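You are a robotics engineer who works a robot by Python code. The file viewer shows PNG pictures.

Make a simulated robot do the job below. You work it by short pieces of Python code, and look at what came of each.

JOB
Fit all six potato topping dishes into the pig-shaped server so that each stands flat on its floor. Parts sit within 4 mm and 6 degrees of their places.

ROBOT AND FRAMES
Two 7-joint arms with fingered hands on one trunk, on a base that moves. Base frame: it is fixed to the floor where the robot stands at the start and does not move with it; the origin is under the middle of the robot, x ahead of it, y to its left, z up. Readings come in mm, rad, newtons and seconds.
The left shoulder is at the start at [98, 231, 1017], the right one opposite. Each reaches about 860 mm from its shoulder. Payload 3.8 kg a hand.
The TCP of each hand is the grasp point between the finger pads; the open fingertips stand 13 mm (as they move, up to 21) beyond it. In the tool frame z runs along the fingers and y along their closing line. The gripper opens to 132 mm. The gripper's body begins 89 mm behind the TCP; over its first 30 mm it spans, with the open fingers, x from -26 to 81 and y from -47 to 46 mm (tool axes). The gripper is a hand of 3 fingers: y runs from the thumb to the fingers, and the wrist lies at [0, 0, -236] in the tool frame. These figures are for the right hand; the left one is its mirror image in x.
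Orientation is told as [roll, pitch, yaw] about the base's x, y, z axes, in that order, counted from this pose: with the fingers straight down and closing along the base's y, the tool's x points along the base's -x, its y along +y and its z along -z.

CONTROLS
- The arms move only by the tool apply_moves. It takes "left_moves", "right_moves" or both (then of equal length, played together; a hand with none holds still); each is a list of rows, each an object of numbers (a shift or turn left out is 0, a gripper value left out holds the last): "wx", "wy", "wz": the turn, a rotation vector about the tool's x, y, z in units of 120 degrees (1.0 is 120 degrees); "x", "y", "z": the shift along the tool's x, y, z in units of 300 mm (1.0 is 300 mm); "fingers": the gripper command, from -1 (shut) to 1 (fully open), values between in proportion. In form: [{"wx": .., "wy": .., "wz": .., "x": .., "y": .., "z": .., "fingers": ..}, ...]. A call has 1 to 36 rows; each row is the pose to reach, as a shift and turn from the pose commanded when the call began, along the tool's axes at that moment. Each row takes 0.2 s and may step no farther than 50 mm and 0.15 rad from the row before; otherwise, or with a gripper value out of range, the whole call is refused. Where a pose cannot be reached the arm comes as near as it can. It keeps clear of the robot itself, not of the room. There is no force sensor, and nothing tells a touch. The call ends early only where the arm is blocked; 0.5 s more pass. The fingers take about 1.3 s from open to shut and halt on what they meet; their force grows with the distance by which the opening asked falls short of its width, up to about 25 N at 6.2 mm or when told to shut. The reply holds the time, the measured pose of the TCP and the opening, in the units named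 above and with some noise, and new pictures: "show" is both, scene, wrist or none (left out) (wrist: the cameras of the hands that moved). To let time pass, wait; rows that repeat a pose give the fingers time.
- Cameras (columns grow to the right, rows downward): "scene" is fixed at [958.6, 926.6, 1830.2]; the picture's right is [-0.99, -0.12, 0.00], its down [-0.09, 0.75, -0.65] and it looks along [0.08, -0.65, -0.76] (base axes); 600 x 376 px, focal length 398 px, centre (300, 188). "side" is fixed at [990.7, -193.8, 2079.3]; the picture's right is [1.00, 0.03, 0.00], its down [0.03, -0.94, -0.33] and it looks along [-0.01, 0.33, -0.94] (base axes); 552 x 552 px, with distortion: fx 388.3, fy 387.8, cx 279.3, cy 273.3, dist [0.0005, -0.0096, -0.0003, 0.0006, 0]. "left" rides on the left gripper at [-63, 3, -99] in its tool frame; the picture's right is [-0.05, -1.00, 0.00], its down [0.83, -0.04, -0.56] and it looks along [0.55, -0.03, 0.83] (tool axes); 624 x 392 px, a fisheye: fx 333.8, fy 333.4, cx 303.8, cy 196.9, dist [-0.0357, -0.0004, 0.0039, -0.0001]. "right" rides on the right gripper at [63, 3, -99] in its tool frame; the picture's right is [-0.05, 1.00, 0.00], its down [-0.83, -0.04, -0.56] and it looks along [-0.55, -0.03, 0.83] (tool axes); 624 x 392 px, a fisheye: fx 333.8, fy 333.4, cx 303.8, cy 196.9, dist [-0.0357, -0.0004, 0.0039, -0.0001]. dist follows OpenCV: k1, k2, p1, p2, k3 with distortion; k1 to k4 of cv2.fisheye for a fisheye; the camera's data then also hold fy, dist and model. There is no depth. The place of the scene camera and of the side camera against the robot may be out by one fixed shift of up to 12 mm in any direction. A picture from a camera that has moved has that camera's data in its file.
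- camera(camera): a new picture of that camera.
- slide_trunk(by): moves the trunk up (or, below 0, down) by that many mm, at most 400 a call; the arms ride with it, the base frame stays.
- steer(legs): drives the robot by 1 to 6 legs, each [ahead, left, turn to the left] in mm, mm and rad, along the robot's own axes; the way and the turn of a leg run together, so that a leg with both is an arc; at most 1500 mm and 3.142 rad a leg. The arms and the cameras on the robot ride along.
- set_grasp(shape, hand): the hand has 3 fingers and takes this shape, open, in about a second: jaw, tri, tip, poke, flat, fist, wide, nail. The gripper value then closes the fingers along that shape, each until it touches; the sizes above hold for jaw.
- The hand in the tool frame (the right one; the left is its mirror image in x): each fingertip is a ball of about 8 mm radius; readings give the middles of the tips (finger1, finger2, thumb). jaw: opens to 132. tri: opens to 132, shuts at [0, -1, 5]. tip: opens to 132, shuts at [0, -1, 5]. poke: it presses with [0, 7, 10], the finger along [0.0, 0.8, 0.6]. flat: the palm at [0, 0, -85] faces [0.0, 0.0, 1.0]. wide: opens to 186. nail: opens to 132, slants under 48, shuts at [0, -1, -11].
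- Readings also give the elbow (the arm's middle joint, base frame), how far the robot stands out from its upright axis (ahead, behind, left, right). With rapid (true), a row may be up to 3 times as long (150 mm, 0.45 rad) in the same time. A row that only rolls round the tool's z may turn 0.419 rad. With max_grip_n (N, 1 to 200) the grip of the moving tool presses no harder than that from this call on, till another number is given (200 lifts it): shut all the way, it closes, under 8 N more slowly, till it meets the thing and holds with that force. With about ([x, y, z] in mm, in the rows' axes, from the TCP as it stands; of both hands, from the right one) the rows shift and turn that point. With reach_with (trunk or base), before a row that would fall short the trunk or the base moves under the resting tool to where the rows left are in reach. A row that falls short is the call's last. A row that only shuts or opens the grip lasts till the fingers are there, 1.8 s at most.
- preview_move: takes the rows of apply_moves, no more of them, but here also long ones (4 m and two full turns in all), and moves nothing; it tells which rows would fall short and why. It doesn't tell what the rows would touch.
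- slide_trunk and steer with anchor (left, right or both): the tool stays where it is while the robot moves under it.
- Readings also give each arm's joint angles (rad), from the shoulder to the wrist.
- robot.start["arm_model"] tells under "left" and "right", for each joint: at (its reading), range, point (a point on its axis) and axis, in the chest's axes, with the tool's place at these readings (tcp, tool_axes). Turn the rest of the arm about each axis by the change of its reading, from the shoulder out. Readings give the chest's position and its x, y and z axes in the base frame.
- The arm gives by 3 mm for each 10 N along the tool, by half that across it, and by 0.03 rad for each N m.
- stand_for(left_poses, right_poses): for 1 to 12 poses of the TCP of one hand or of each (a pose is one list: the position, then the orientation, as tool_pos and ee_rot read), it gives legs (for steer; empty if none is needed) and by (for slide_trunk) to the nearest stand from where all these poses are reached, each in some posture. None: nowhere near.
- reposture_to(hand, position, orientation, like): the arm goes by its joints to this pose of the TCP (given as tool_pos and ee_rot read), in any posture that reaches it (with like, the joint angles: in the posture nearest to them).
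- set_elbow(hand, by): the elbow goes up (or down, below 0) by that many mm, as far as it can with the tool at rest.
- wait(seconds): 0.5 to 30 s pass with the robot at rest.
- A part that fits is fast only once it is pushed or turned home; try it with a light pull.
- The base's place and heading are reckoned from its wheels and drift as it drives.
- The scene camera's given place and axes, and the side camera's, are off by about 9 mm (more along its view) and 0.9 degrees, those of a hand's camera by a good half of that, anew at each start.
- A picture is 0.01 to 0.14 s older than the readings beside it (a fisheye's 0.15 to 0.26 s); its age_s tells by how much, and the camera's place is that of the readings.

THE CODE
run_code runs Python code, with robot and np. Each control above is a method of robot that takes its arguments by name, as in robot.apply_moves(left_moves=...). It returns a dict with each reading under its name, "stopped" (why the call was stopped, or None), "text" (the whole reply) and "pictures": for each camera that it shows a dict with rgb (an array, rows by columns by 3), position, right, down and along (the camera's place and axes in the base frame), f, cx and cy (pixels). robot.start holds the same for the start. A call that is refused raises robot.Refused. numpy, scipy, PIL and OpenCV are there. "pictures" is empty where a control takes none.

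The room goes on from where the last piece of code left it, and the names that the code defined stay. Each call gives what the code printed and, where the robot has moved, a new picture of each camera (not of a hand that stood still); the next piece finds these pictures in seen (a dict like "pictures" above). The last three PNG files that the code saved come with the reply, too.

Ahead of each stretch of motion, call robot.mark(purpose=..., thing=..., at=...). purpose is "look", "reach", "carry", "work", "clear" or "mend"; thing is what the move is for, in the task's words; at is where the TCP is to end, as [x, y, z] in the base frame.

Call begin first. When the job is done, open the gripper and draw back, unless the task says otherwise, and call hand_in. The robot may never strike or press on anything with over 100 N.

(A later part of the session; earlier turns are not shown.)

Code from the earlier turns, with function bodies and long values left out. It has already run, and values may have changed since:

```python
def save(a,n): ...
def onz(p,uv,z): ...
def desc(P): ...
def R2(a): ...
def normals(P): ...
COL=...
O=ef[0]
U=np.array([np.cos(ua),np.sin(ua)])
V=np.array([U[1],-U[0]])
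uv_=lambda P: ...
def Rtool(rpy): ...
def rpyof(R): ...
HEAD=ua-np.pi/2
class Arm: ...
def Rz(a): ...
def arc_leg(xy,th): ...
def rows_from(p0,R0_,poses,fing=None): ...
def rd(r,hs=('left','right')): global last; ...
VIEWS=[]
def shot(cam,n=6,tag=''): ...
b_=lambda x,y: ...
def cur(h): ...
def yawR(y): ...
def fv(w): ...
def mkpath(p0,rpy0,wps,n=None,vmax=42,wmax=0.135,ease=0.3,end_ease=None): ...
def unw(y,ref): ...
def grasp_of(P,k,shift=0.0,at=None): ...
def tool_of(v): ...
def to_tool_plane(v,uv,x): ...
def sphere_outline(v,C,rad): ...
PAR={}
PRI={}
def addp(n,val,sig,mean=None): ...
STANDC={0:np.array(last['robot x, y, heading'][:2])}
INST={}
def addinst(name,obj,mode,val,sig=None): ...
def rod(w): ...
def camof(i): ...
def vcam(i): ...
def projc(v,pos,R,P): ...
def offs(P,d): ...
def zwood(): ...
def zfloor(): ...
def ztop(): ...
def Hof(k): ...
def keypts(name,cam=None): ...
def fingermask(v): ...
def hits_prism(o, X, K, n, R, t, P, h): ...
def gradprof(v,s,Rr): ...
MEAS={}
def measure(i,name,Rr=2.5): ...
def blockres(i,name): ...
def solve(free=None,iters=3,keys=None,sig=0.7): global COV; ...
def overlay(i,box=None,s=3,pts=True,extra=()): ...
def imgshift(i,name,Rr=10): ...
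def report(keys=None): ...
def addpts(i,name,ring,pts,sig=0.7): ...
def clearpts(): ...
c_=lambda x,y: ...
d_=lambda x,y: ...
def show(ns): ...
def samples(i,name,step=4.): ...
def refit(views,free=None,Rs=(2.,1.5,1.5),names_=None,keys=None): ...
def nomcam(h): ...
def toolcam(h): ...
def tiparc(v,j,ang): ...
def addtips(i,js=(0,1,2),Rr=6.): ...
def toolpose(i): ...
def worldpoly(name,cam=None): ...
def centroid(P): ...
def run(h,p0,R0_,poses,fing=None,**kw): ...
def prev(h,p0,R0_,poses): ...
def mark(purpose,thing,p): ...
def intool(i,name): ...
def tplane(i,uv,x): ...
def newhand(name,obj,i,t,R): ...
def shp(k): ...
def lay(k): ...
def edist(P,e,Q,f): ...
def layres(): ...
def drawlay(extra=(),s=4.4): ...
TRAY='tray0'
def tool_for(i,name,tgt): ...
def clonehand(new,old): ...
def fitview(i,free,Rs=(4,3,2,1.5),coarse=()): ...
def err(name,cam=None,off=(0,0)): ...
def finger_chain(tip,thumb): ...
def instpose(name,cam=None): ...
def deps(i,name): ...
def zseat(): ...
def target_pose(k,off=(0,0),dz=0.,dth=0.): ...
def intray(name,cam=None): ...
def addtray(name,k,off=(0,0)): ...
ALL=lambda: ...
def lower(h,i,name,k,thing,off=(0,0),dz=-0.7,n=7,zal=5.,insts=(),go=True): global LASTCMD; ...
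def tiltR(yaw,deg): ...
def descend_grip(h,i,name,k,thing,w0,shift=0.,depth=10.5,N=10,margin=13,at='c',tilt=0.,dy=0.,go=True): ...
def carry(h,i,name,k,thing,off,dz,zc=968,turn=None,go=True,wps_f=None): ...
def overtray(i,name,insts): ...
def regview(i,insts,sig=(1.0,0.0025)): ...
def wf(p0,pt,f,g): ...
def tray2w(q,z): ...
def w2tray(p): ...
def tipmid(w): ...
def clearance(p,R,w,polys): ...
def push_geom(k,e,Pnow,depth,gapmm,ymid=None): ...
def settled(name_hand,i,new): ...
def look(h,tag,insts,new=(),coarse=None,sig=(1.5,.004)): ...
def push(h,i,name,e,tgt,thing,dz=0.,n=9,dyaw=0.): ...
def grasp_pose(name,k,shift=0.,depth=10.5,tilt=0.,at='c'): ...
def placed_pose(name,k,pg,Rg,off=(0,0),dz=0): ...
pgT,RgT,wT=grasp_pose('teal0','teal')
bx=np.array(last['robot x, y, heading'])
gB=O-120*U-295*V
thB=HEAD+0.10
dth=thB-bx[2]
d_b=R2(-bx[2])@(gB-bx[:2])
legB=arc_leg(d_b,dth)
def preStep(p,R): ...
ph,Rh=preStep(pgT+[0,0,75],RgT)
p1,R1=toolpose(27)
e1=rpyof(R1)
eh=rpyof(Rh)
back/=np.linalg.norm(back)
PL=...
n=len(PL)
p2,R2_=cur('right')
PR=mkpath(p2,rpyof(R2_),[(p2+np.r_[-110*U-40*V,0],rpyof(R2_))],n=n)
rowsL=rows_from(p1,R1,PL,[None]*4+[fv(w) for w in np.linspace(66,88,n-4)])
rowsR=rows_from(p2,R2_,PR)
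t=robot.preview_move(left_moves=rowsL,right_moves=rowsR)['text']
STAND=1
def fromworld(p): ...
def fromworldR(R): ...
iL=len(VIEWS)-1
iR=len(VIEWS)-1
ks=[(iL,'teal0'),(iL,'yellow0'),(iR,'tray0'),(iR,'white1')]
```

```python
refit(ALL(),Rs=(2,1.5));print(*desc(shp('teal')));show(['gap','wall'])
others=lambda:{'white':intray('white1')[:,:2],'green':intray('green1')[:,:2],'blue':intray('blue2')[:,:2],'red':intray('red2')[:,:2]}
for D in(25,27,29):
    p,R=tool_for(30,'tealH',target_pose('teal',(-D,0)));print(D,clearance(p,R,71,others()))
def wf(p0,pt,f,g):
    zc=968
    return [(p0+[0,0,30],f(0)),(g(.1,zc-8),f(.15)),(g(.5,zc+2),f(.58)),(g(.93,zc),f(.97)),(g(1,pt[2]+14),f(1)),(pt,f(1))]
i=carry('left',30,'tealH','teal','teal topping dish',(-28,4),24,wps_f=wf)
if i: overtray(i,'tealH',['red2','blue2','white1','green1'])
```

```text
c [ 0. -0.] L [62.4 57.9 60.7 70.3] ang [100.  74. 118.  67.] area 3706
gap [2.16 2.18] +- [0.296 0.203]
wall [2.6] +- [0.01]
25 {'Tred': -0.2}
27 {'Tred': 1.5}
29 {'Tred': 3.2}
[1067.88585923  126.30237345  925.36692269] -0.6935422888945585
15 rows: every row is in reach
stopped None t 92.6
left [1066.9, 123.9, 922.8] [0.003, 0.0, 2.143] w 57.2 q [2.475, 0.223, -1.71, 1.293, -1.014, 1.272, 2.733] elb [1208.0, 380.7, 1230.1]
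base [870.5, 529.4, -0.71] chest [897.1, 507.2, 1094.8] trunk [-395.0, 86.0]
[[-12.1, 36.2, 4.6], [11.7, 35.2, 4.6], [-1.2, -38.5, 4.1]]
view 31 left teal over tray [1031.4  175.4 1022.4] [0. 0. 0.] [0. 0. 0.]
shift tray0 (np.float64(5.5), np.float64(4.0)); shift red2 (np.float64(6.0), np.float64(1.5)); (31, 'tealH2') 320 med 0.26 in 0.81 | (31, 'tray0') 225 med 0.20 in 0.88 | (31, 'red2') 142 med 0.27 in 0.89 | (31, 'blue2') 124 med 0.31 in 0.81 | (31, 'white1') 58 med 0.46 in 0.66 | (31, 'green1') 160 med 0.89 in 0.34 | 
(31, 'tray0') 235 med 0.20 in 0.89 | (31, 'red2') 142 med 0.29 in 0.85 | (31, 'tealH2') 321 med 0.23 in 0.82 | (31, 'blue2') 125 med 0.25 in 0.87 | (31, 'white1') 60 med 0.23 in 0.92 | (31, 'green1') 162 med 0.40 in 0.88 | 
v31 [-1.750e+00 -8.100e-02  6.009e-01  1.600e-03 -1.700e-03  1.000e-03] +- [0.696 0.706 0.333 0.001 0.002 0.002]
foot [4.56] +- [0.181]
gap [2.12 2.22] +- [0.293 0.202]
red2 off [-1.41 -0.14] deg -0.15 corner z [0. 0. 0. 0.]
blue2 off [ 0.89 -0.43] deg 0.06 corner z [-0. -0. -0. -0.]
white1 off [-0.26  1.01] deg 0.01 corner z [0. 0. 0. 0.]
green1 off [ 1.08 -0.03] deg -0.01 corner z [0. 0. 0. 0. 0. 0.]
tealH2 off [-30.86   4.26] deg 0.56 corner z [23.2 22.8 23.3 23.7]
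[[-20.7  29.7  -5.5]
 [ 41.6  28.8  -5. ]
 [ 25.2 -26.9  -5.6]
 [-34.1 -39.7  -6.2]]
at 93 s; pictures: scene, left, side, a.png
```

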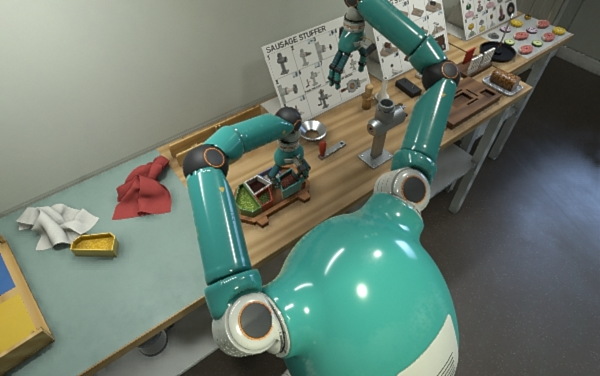

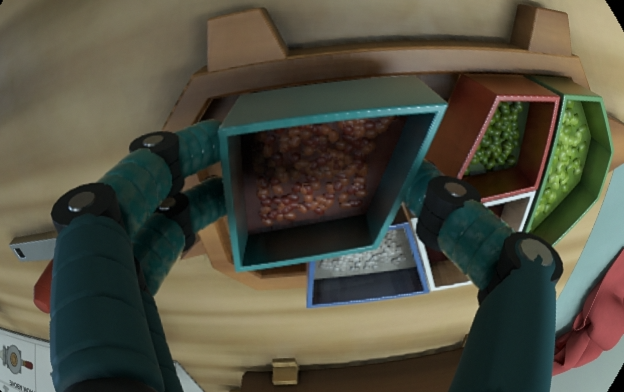

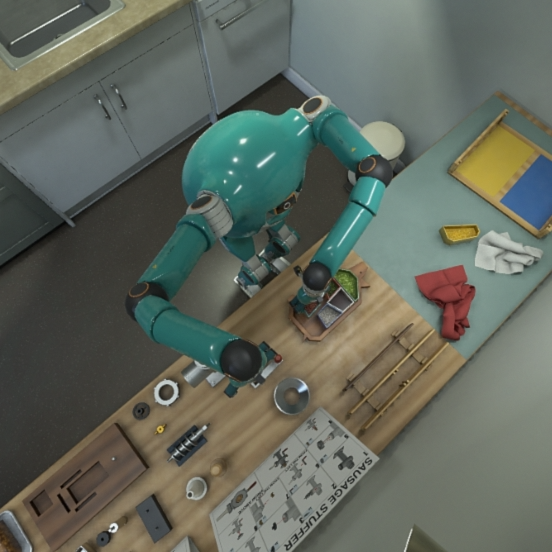

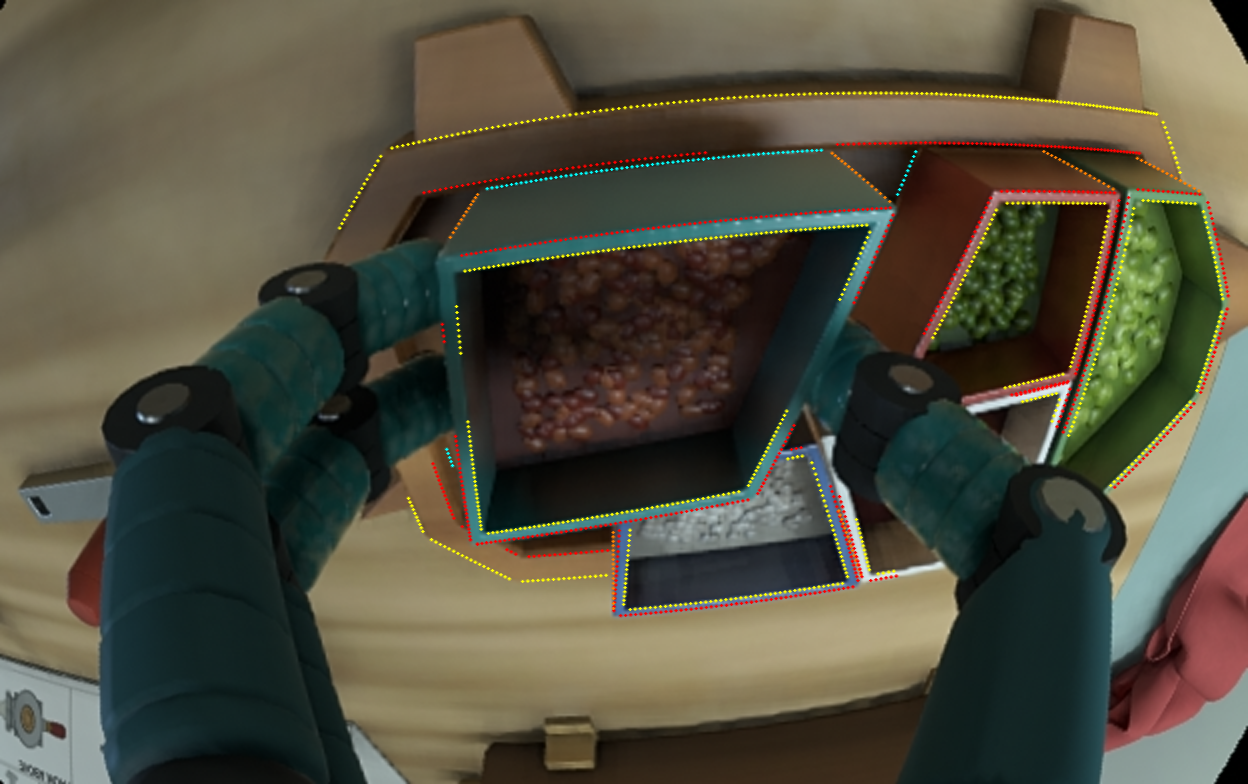

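```python
j=lower('left',i,'tealH2','teal','teal topping dish',off=(-31,-0.6),n=8,zal=16.,insts=['red2','blue2','white1','green1'])
PRI['v%d'%j][1][:]=[1.5]*3+[.003]*3;refit(ALL(),Rs=(2,1.5));report([k for k in MEAS if k[0]==j]);err('tealH2d',camof(j))
p1,R1=toolpose(j);e1=rpyof(R1);Pn=intray('tealH2d',camof(j))[:,:2];polys={**others(),'teal':Pn}
F0=p1+R1@tipmid(70);F1,yaw1=push_geom('teal',0,Pn,16,2.5,ymid=centroid(Pn)[1]+2);print(w2tray(F0),w2tray(F1),yaw1,e1)
eP=rpyof(tiltR(yaw1,19.5));eP[2]=unw(eP[2],e1[2])
Pr=[(p1,R1)];Ws=[70]
for s,sh,w in((.2,.1,70),(.5,.3,70),(.78,.6,70),(.95,.9,74),(1,1,74)):
    R=Rtool(e1+(eP-e1)*s);Pr.append((F0+(F1-F0)*sh-R@tipmid(w),R));Ws.append(w)
for (p,R),w in zip(Pr,Ws):print(clearance(p,R,w,polys),w2tray(p+R@[0,-w/2-9.2,4]).round(1),w2tray(p+R@[-12,w/2+8.1,5]).round(1))
dpush=tray2w([33,0],0)-tray2w([0,0],0)
print('end',clearance(Pr[-1][0]+dpush,Pr[-1][1],74,{**polys,'teal':Pn+[33,0]}))
prev('left',p1,R1,Pr+[(Pr[-1][0]+dpush,Pr[-1][1])])
```

```text
tealH2 off [0.14 4.86] deg 0.56 corner z [23.2 22.8 23.3 23.7]
move [  3.2  -3.7 -23.9] [0.009 0.008 2.13 ]
8 rows: every row is in reach
stopped None t 94.3
left [1070.2, 120.0, 901.7] [0.01, 0.01, 2.136] w 57.0 q [2.443, 0.211, -1.733, 1.297, -1.045, 1.229, 2.73] elb [1208.5, 373.2, 1221.9]
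base [870.6, 529.4, -0.71] chest [897.1, 507.4, 1094.9] trunk [-395.0, 86.0]
[[-12.1, 36.2, 4.6], [11.7, 35.2, 4.6], [-1.2, -38.5, 4.1]]
view 32 left teal down [1034.8  173.9  999.7] [0. 0. 0.] [0. 0. 0.]
shift tray0 (np.float64(1.5), np.float64(2.5)); (32, 'tealH2d') 273 med 0.22 in 0.89 | (32, 'tray0') 321 med 0.28 in 0.81 | (32, 'red2') 155 med 0.36 in 0.83 | (32, 'blue2') 184 med 0.54 in 0.55 | (32, 'white1') 58 med 0.24 in 0.69 | (32, 'green1') 112 med 0.20 in 0.79 | 
v32 [-1.8561e+00  4.4520e-01 -2.3400e-01  1.0000e-04  4.4000e-03 -1.8000e-03] +- [0.126 0.134 0.121 0.001 0.001 0.001]
tealH2d off [-30.72   0.76] deg 0.13 corner z [0.6 0.5 0.2 0.2]
[[-20.6  29.7  -5.8]
 [ 41.7  28.6  -5.2]
 [ 25.2 -27.   -5.7]
 [-34.2 -39.8  -6.4]] tool-cmd [-0.9  1.2  0.9]
(32, 'tray0') 323 med 0.28 in 0.86 | (32, 'tealH2d') 272 med 0.22 in 0.89 | (32, 'red2') 158 med 0.26 in 0.81 | (32, 'blue2') 189 med 0.44 in 0.65 | (32, 'white1') 59 med 0.22 in 0.64 | (32, 'green1') 111 med 0.24 in 0.77 | 
tealH2d off [-30.56   0.81] deg 0.11 corner z [0.7 0.7 0.3 0.2]
[[-94.03943449  38.39954126  -9.75861974]] [[-91.72752844  31.75041716 -16.01015273]] 2.149150886819405 [0.01311894 0.00928229 2.13026562]
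{'Fteal': 5.7, 'Tred': 5.6, 'Tteal': 3.4} [[-8.4 21.6 -9.9]] [[-91.7  50.2  -9.9]]
{'Fteal': 5.4, 'Tred': 7.9, 'Tteal': 3.6} [[-8.3 21.3 -4.4]] [[-91.5  49.5 -10.5]]
{'Fteal': 4.8, 'Tred': 10.3, 'Tteal': 3.9} [[-8.8 20.7  3.6]] [[-91.1  48.2 -11.7]]
{'Fteal': 3.8, 'Tteal': 6.8} [[-9.9 19.5 10.1]] [[-90.5  46.2 -13.5]]
{'Fteal': 2.8} [[-7.  17.3 14.5]] [[-89.9  44.2 -15.4]]
{'Fteal': 2.5} [[-7.3 16.8 15.4]] [[-89.6  43.6 -16. ]]
end {'Fteal': 2.5, 'Tred': 7.4}
7 rows: every row is in reach
at 94 s; pictures: scene, left, side, a.png
```

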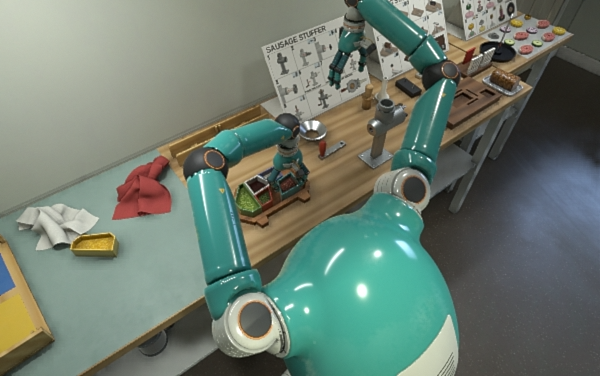

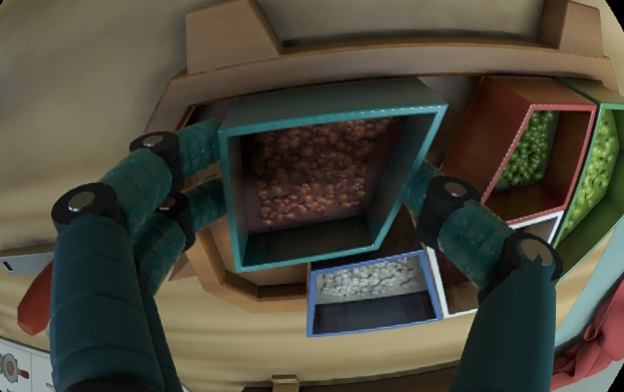

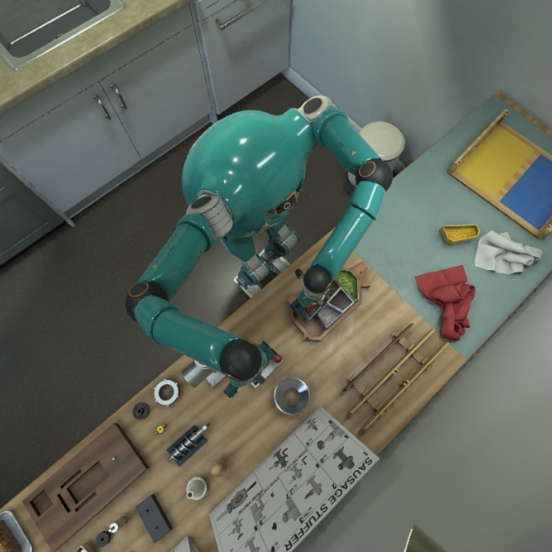

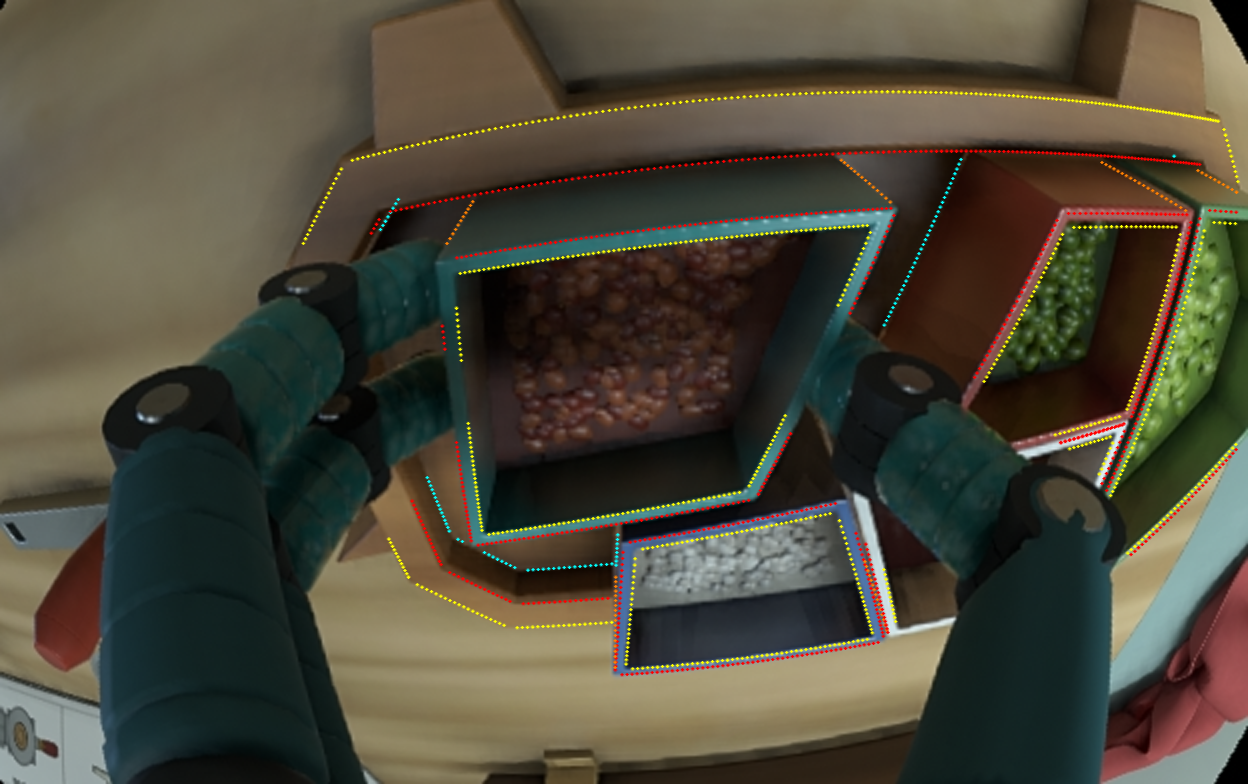

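```python
mark('work','teal topping dish',fromworld(Pr[-1][0]))
run('left',p1,R1,Pr,[fv(w) for w in Ws])
settled('tealH2d',32,'teal1')
i=look('left','teal released',['red2','blue2','green1','white1','teal1'],['teal1'])
p1,R1=toolpose(i);tips=w2tray(p1+np.array(last['left_fingertips'])@R1.T);Pn=intray('teal1')[:,:2]
print(tips.round(1),(tips[:2,:2]-Pn[0])@normals(Pn)[0]-8)
```

```text
stopped None t 96.4
left [1073.6, 117.3, 908.4] [-0.345, -0.002, 2.149] w 73.4 q [2.503, -0.091, -1.815, 0.894, -1.023, 1.587, 2.644] elb [1118.6, 341.0, 1197.1]
base [870.6, 529.4, -0.71] chest [897.1, 507.2, 1094.8] trunk [-395.0, 86.0]
[[-12.2, 45.0, 5.3], [12.1, 45.3, 5.4], [0.1, -46.1, 4.2]]
view 33 left teal released [1010.2  149.8 1001.7] [0. 0. 0.] [0. 0. 0.]
shift red2 (np.float64(7.5), np.float64(7.5)); shift blue2 (np.float64(4.5), np.float64(7.0)); shift teal1 (np.float64(0.5), np.float64(2.0)); (33, 'tray0') 291 med 0.35 in 0.78 | (33, 'red2') 149 med 0.29 in 0.88 | (33, 'blue2') 199 med 0.34 in 0.82 | (33, 'green1') 155 med 0.66 in 0.37 | (33, 'white1') 70 med 0.51 in 0.66 | (33, 'teal1') 362 med 0.26 in 0.79 | 
v33 [-0.0609  1.4107 -2.4441 -0.0106  0.0163  0.0035] +- [0.133 0.136 0.121 0.001 0.001 0.001]
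red2 off [-1.3  -0.05] deg -0.13 corner z [0. 0. 0. 0.]
blue2 off [ 0.96 -0.46] deg 0.06 corner z [-0. -0. -0. -0.]
green1 off [ 1.13 -0.  ] deg 0.02 corner z [-0. -0. -0. -0. -0. -0.]
white1 off [-0.18  1.02] deg 0.04 corner z [-0. -0. -0. -0.]
teal1 off [-30.63  -0.14] deg 0.22 corner z [0. 0. 0. 0.]
[[-89.4  43.4 -19.2]
 [-93.9  19.5 -19.3]
 [ -6.9  16.3  11. ]] [2.33545596 2.65709363]
at 96 s; pictures: scene, left, side, a.png
```

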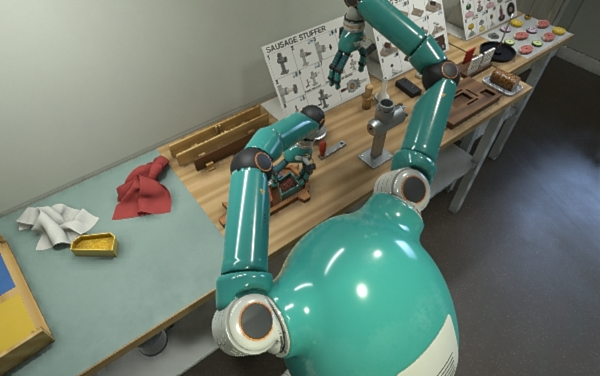

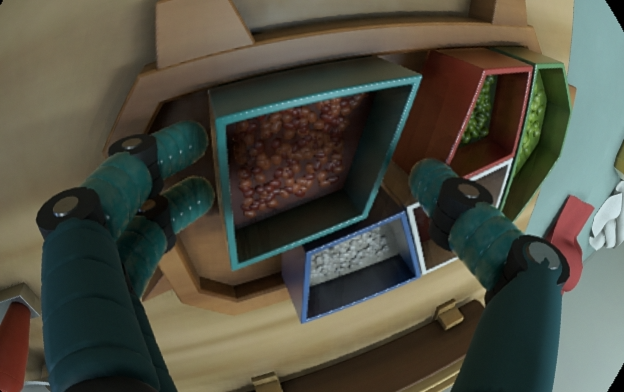

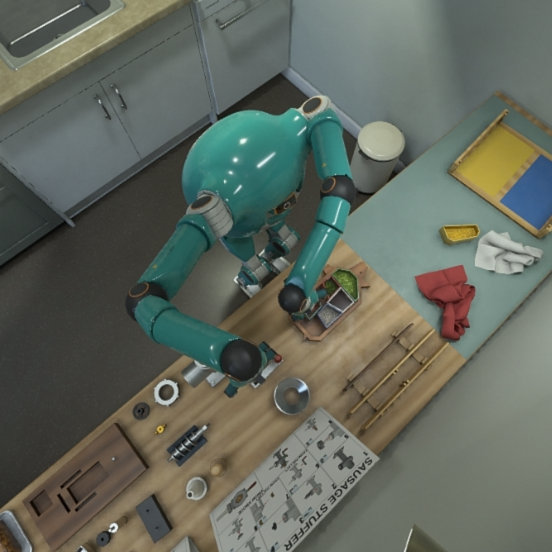

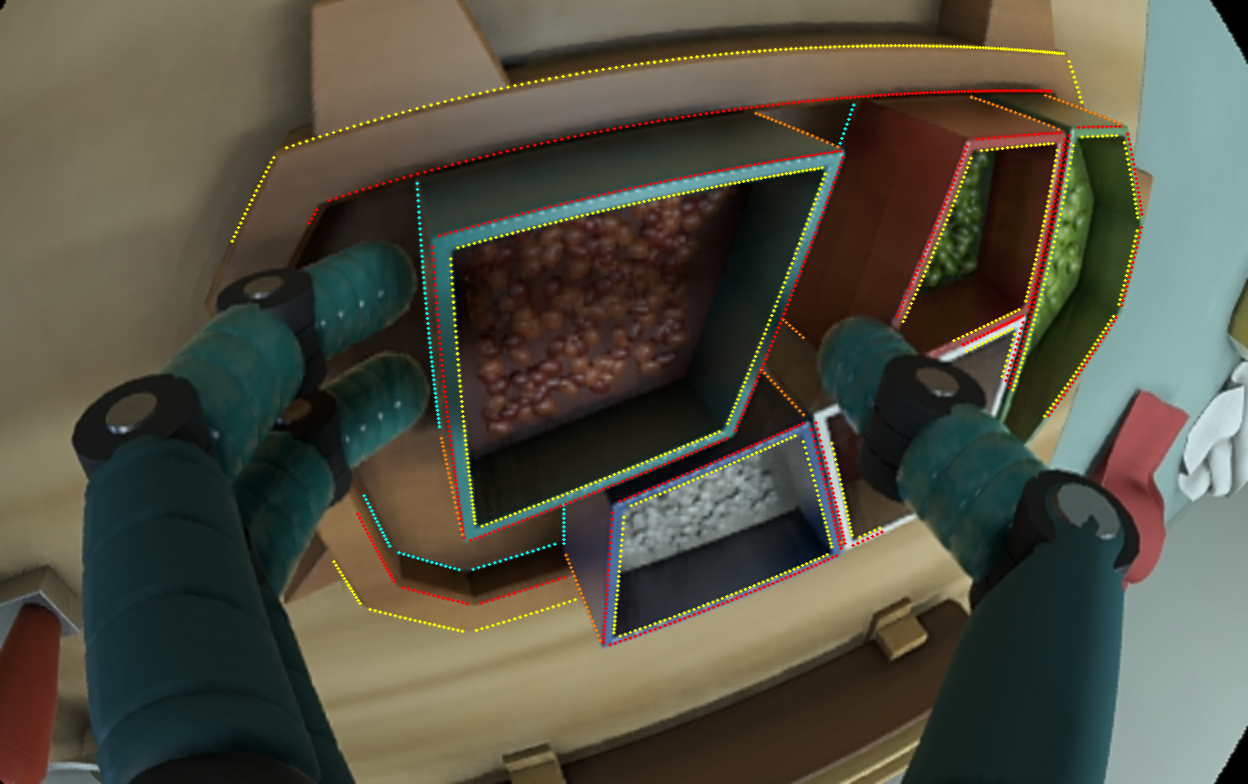

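```python
mv=push('left',i,'teal1',0,(1.6,0.2),'teal topping dish',dz=2.5)
addtray('teal2','teal',(0.2,0.));x=PAR['pose_red2'];addinst('red3','red','tray',x,[2,2,.03])
i=look('left','teal pushed',['blue2','white1','green1','red3','teal2'],['teal2','red3'])
```

```text
teal1 off [-30.63  -0.14] deg 0.22 corner z [0. 0. 0. 0.]
push [34.76709831  0.34137697] 2.4962747980216182
9 rows: every row is in reach
stopped None t 98.5
left [1098.4, 139.5, 911.6] [-0.345, 0.0, 2.149] w 74.9 q [2.519, 0.045, -1.824, 1.112, -1.035, 1.524, 2.702] elb [1154.5, 354.8, 1221.3]
base [870.5, 529.4, -0.71] chest [897.1, 507.1, 1094.8] trunk [-395.0, 86.0]
[[-11.4, 46.0, 4.4], [11.4, 46.5, 5.1], [0.1, -46.1, 4.2]]
view 34 left teal pushed [1036.6  174.1 1002.9] [0. 0. 0.] [0. 0. 0.]
shift blue2 (np.float64(7.0), np.float64(2.5)); shift white1 (np.float64(6.0), np.float64(4.5)); shift teal2 (np.float64(-0.5), np.float64(4.0)); shift red3 (np.float64(0.0), np.float64(0.0)); (34, 'tray0') 304 med 0.29 in 0.90 | (34, 'blue2') 174 med 0.24 in 0.94 | (34, 'white1') 80 med 1.05 in 0.12 | (34, 'green1') 140 med 0.12 in 0.90 | (34, 'red3') 184 med 0.14 in 0.89 | (34, 'teal2') 380 med 0.25 in 0.76 | 
v34 [-2.9392e+00 -1.0721e+00 -9.5110e-01  2.3000e-03  5.0000e-04  4.0000e-04] +- [0.119 0.112 0.104 0.001 0.001 0.   ]
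blue2 off [ 0.96 -0.46] deg 0.06 corner z [-0. -0. -0. -0.]
white1 off [-0.18  1.02] deg 0.04 corner z [-0. -0. -0. -0.]
green1 off [ 1.13 -0.  ] deg 0.02 corner z [-0. -0. -0. -0. -0. -0.]
red3 off [-1.17  0.  ] deg -0.31 corner z [0. 0. 0. 0.]
teal2 off [-0.29 -1.17] deg -0.99 corner z [0. 0. 0. 0.]
at 98 s; pictures: scene, left, side, a.png
```

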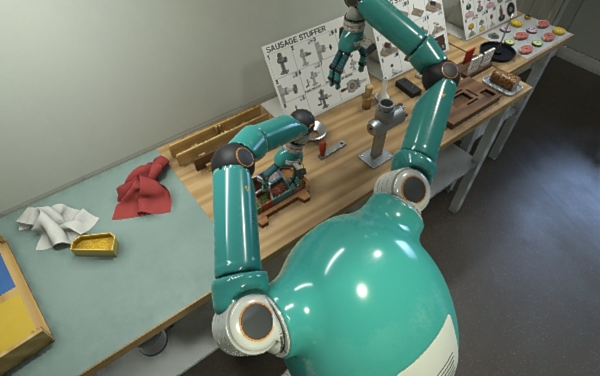

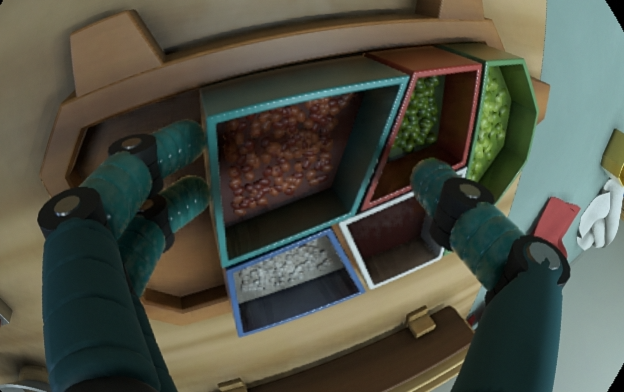

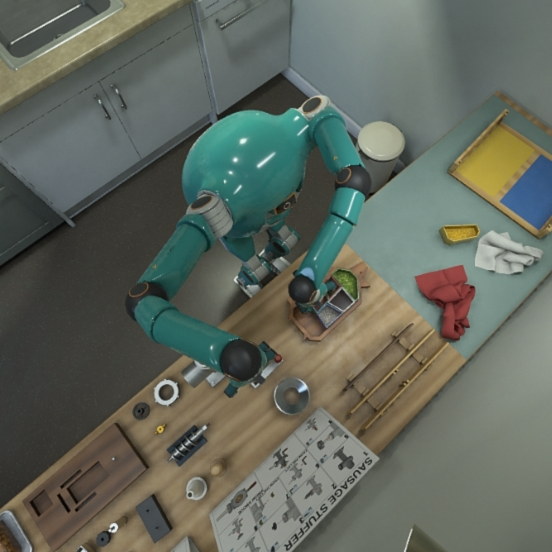

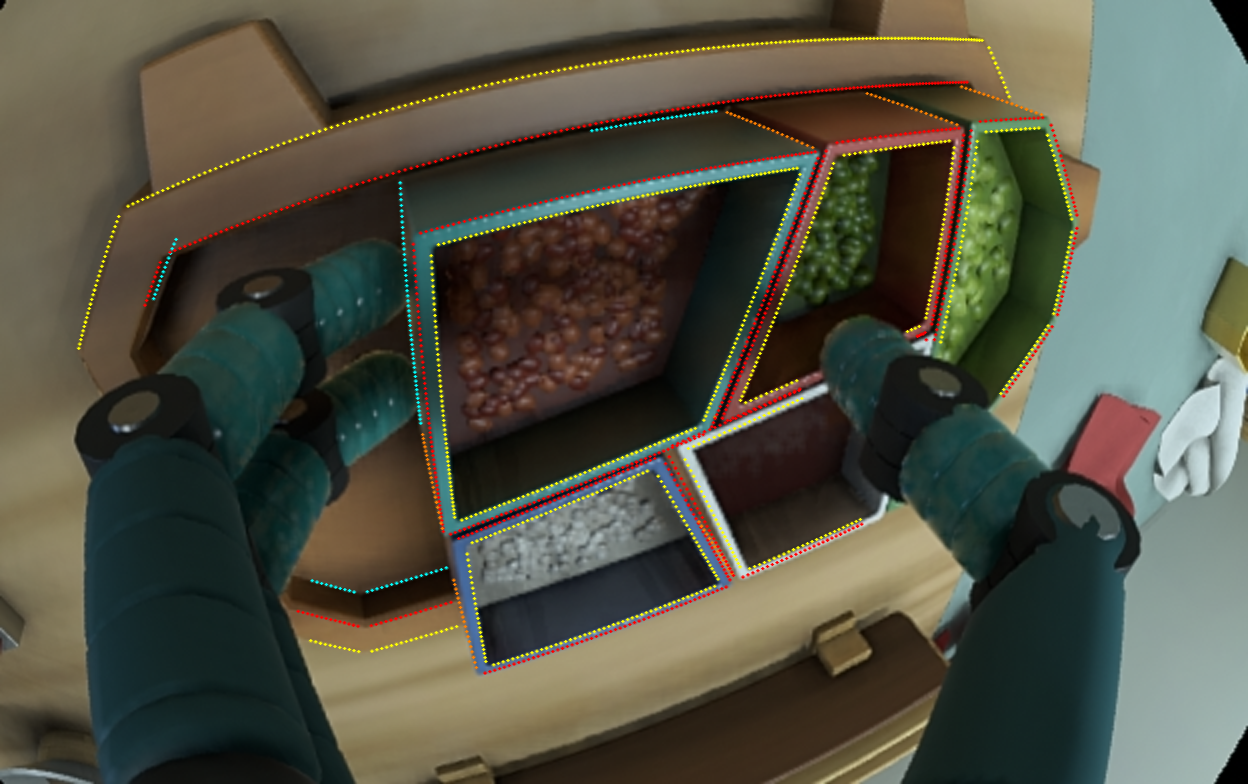

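```python
addinst('white2','white','tray',PAR['pose_white1']+np.r_[2.3*U,0],[3,3,.05]);addinst('green2','green','tray',PAR['pose_green1'],[2,2,.02]);addinst('blue3','blue','tray',PAR['pose_blue2'],[2,2,.02])
for n_ in VIEWS[34]['insts']: MEAS.pop((34,n_),None)
CURR=['blue3','white2','green2','red3','teal2']
VIEWS[34]['insts']=[TRAY]+CURR
shot('right',tag='five in');iR=len(VIEWS)-1;regview(iR,[TRAY]+CURR);PAR['v%d'%iR][:]=PAR['v29']
fr=['v34','v%d'%iR]+['pose_'+n_ for n_ in CURR];ks=[(i_,n_) for i_ in(34,iR) for n_ in [TRAY]+CURR]
refit([34],fr,Rs=(4,3,2),keys=ks);refit([34,iR],fr,Rs=(2,1.5),keys=ks)
for i_ in(26,27,31,32,33,34): PRI['v%d'%i_][1][:]=[2.]*3+[.008]*3
refit(ALL(),Rs=(1.5,1.5));report(ks)
for n_ in CURR:err(n_)
save(overlay(34,(190,40,560,350),3),'a.png');save(drawlay([(intray(n_)[:,:2],COL[INST[n_][0]]) for n_ in CURR]),'b.png')
```

```text
view 35 right five in [ 867.2  -69.2 1249.1] [0. 0. 0.] [0. 0. 0.]
(34, 'tray0') 302 med 0.25 in 0.92 | (34, 'blue3') 174 med 0.19 in 0.94 | (34, 'white2') 111 med 0.19 in 0.95 | (34, 'green2') 139 med 0.13 in 0.95 | (34, 'red3') 184 med 0.14 in 0.88 | (34, 'teal2') 382 med 0.24 in 0.79 | (35, 'tray0') 90 med 0.36 in 0.68 | (35, 'blue3') 74 med 0.28 in 0.88 | (35, 'white2') 53 med 0.33 in 0.77 | (35, 'green2') 50 med 0.68 in 0.40 | (35, 'red3') 21 med 0.78 in 0.43 | (35, 'teal2') 41 med 0.14 in 0.95 | 
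blue3 off [ 0.87 -0.57] deg 0.10 corner z [-0. -0. -0. -0.]
white2 off [ 1.97 -0.23] deg -0.95 corner z [0. 0. 0. 0.]
green2 off [ 1.31 -0.13] deg 0.10 corner z [0. 0. 0. 0. 0. 0.]
red3 off [-0.97 -0.12] deg -0.27 corner z [0. 0. 0. 0.]
teal2 off [-0.29 -1.15] deg -0.99 corner z [0. 0. 0. 0.]
at 98 s; pictures: a.png, b.png
```

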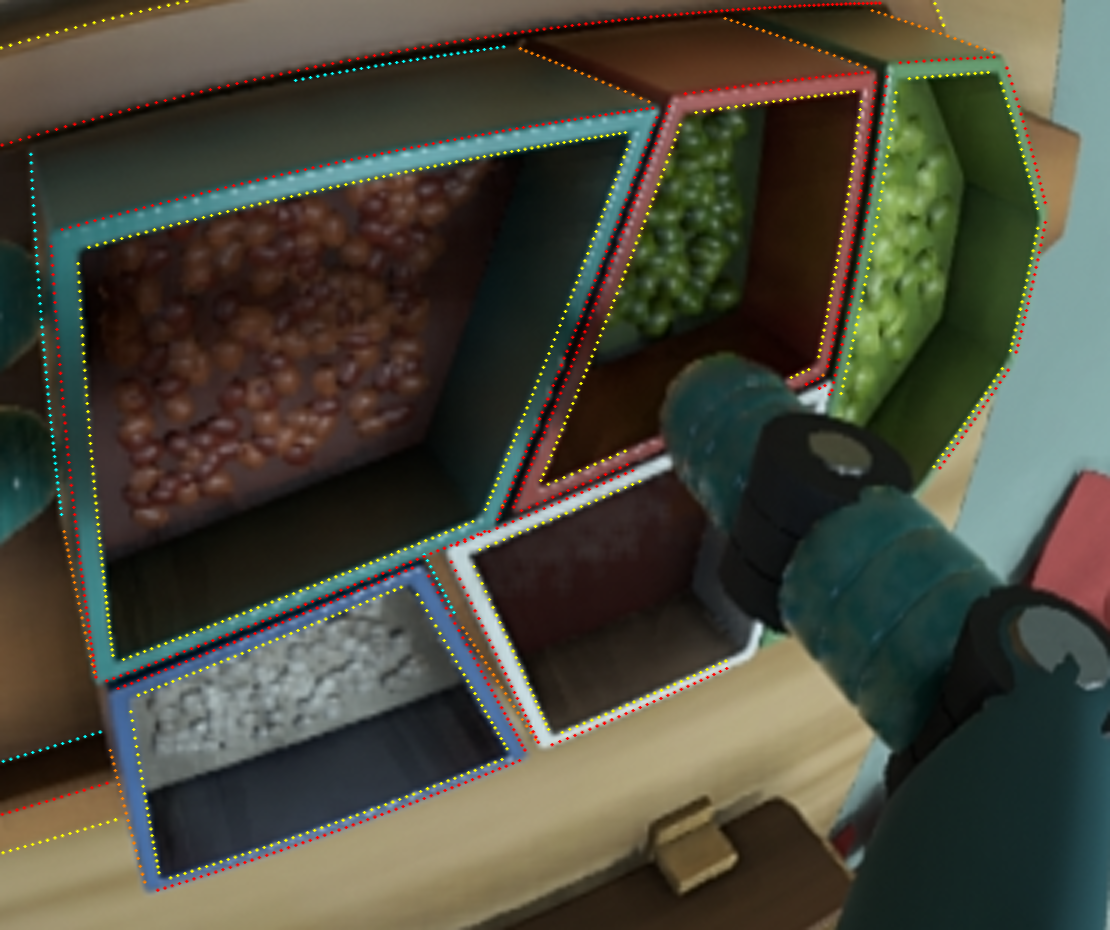

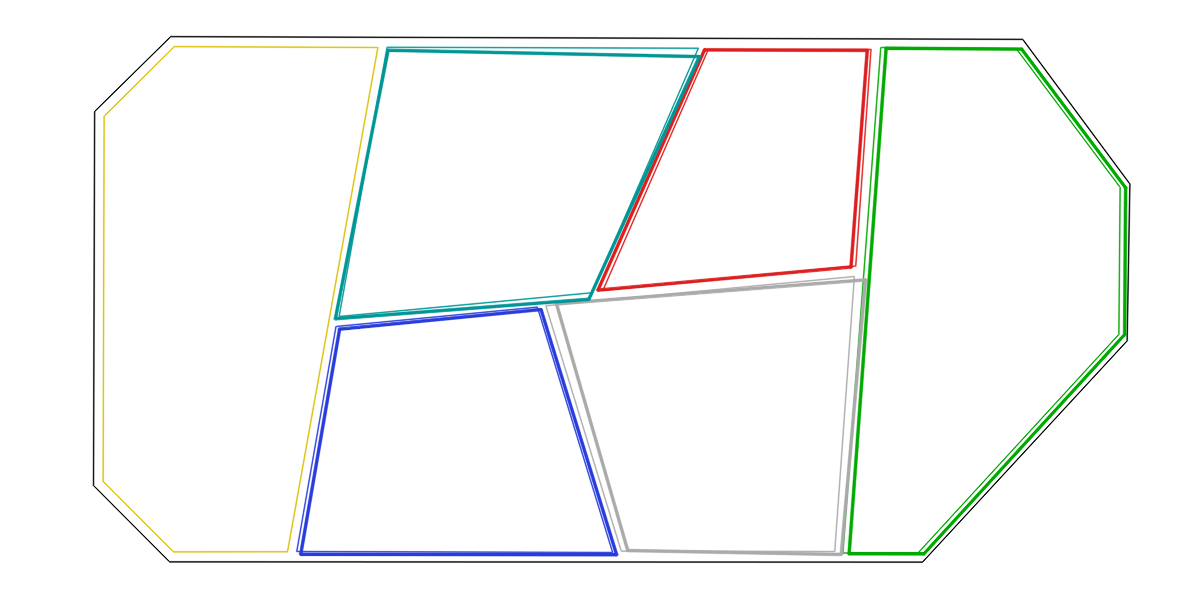

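```python
Ly=lay('yellow');cy=centroid(Ly);print(cy,Ly.round(1).tolist())
shY=-(-77.5-cy[0])   # edge 5 runs toward the tail
pgY,RgY,wY=grasp_pose('yellow0','yellow',shift=shY);ppY,RpY=placed_pose('yellow0','yellow',pgY,RgY);print(w2tray(ppY),wY,clearance(ppY,RpY,128,{INST[n_][0]:intray(n_)[:,:2] for n_ in CURR}))
p1,R1=toolpose(34);e1=rpyof(R1);ph=pgY+[0,0,75];eh=rpyof(RgY);eh[2]=unw(eh[2],e1[2]);back=R1[:,1]*[1,1,0];back/=np.linalg.norm(back)
PL=mkpath(p1,e1,[(p1+back*4+[0,0,6],e1),(p1+back*6+[0,0,42],e1*.9+eh*.1),(np.r_[p1[:2]*.7+ph[:2]*.3,985],e1*.4+eh*.6),(ph,eh)],ease=.28);n=len(PL)
if prev('left',p1,R1,PL):
    mark('reach','yellow topping dish',fromworld(ph))
    run('left',p1,R1,PL,[None]*5+[fv(w) for w in np.minimum(132,np.linspace(80,150,n-5))])
    shot('left',tag='hover yellow');iY=len(VIEWS)-1;regview(iY,['yellow0'],(1.5,.004));fitview(iY,['v%d'%iY],coarse=['yellow0'],Rs=(3,2))
    refit(ALL(),Rs=(2,1.5));report([(iY,'yellow0')]);show(['v%d'%iY,'gap']);print(*desc(shp('yellow')));print(intool(iY,'yellow0').round(1));save(overlay(iY,None,2),'a.png')
```

```text
[-83.34734638   1.87543874] [[-94.6, 55.4], [-110.5, 39.6], [-110.8, -43.4], [-94.7, -59.4], [-68.9, -59.4], [-48.3, 55.2]]
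[[-77.51633236  -2.03061351  -5.60484368]] 114.72975884531006 {'Tblue': 9.9}
20 rows: every row is in reach
stopped None t 103.0
left [1581.4, 394.3, 971.2] [-0.002, -0.006, 1.824] w 131.8 q [2.208, 1.168, -1.812, 1.021, -1.15, 1.531, 1.223] elb [1392.2, 624.8, 1206.7]
base [870.5, 529.4, -0.71] chest [894.4, 507.5, 1097.6] trunk [-395.0, 86.0]
[[-12.3, 74.5, 5.1], [12.4, 73.6, 5.1], [0.2, -74.6, 4.0]]
view 36 left hover yellow [1563.2  454.  1070.1] [0. 0. 0.] [0. 0. 0.]
shift yellow0 (np.float64(3.5), np.float64(2.5)); (36, 'yellow0') 315 med 0.23 in 0.90 | 
(36, 'yellow0') 314 med 0.19 in 0.92 | 
v36 [-1.3013e+00  4.0470e-01  5.8400e-01  2.3000e-03  2.6000e-03  3.0000e-04] +- [0.932 0.941 0.653 0.003 0.004 0.003]
gap [1.92 2.32] +- [0.243 0.181]
c [-0. -0.] L [ 22.2  83.1  22.1  26.7 116.   46.5] ang [135. 135. 135. 135. 100.  80.] area 5735
[[ 20.   58.5  71.7]
 [ 35.8  42.9  71.6]
 [ 36.4 -40.2  71.5]
 [ 20.9 -56.   71.6]
 [ -5.9 -56.1  71.8]
 [-26.5  58.   72.1]]
at 103 s; pictures: scene, left, side, a.png
```

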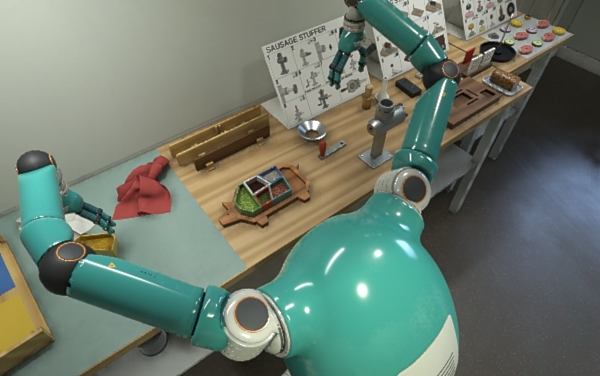

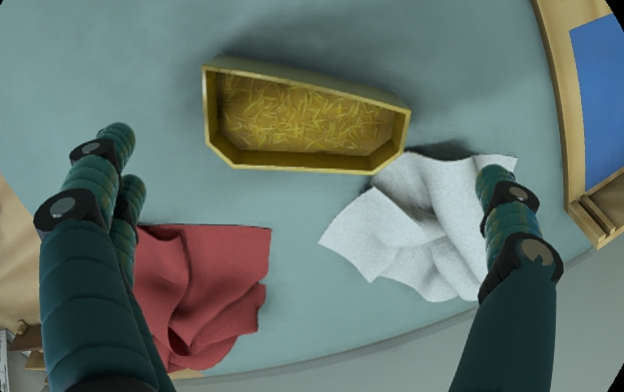

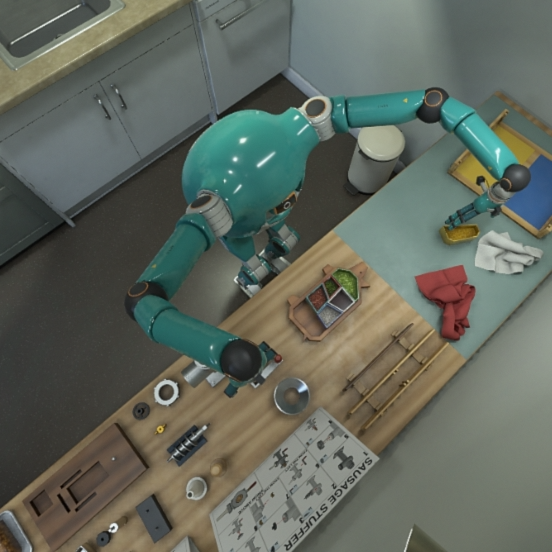

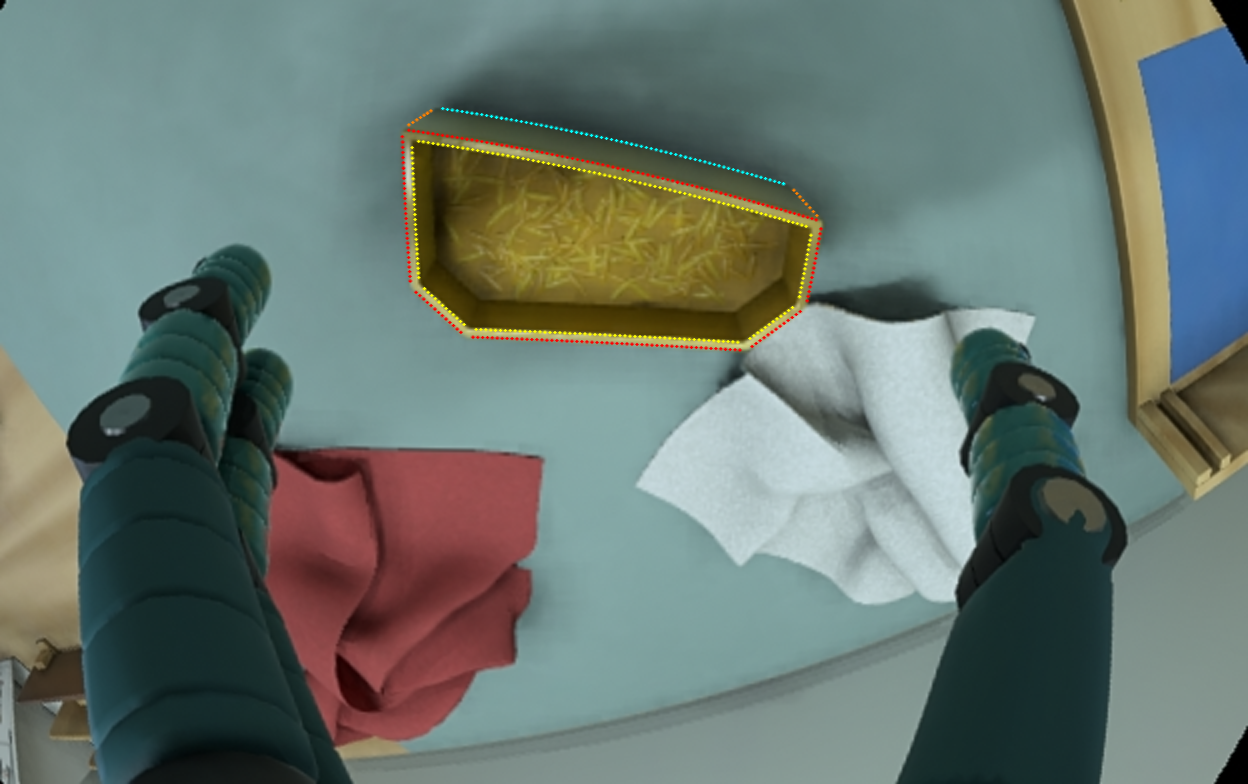

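```python
print('cloth in tool',((onz(vcam(iY),[(410,152),(440,160),(470,158)],880)-toolpose(iY)[0])@toolpose(iY)[1]).round())
j=descend_grip('left',iY,'yellow0','yellow','yellow topping dish',132,shift=shY,depth=11,margin=20,N=12)
```

```text
cloth in tool [[  29.  -68.   92.]
 [  33.  -92.   92.]
 [  29. -115.   92.]]
grasp [1580.54853691  392.91051892  894.01976582] -256.2747662771381 114.41401286701866
7 rows: every row is in reach
stopped None t 104.7
left [1581.5, 391.2, 893.7] [-0.001, -0.001, 1.815] w 131.8 q [2.086, 1.154, -1.84, 1.079, -1.152, 1.36, 1.237] elb [1399.3, 620.2, 1180.2]
base [870.5, 529.4, -0.71] chest [895.6, 506.7, 1099.2] trunk [-395.0, 86.0]
[[-12.3, 74.5, 5.1], [12.4, 73.6, 5.1], [0.2, -74.6, 4.0]]
stopped None t 106.3
left [1580.9, 390.7, 893.2] [-0.002, -0.001, 1.815] w 112.7 q [2.086, 1.155, -1.84, 1.08, -1.154, 1.36, 1.239] elb [1397.0, 622.0, 1182.1]
base [870.6, 529.4, -0.71] chest [895.6, 506.8, 1099.2] trunk [-395.0, 86.0]
[[-11.5, 63.3, 6.3], [12.1, 63.5, 5.5], [1.0, -65.1, 4.6]]
view 37 left gripped yellow [1563.5  451.   992.3] [0. 0. 0.] [0. 0. 0.]
shift yellowH (np.float64(-4.0), np.float64(4.5)); (37, 'yellowH') 352 med 0.20 in 0.88 | 
[[ 16.4  60.4  -7.2]
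 [ 32.1  44.6  -7.3]
 [ 31.9 -38.5  -7.4]
 [ 16.3 -54.2  -7.3]
 [-10.4 -54.   -7.2]
 [-30.1  60.3  -7. ]] [901.4 901.5 901.7 901.6 901.5 901.1]
at 106 s; pictures: scene, left, side, a.png
```

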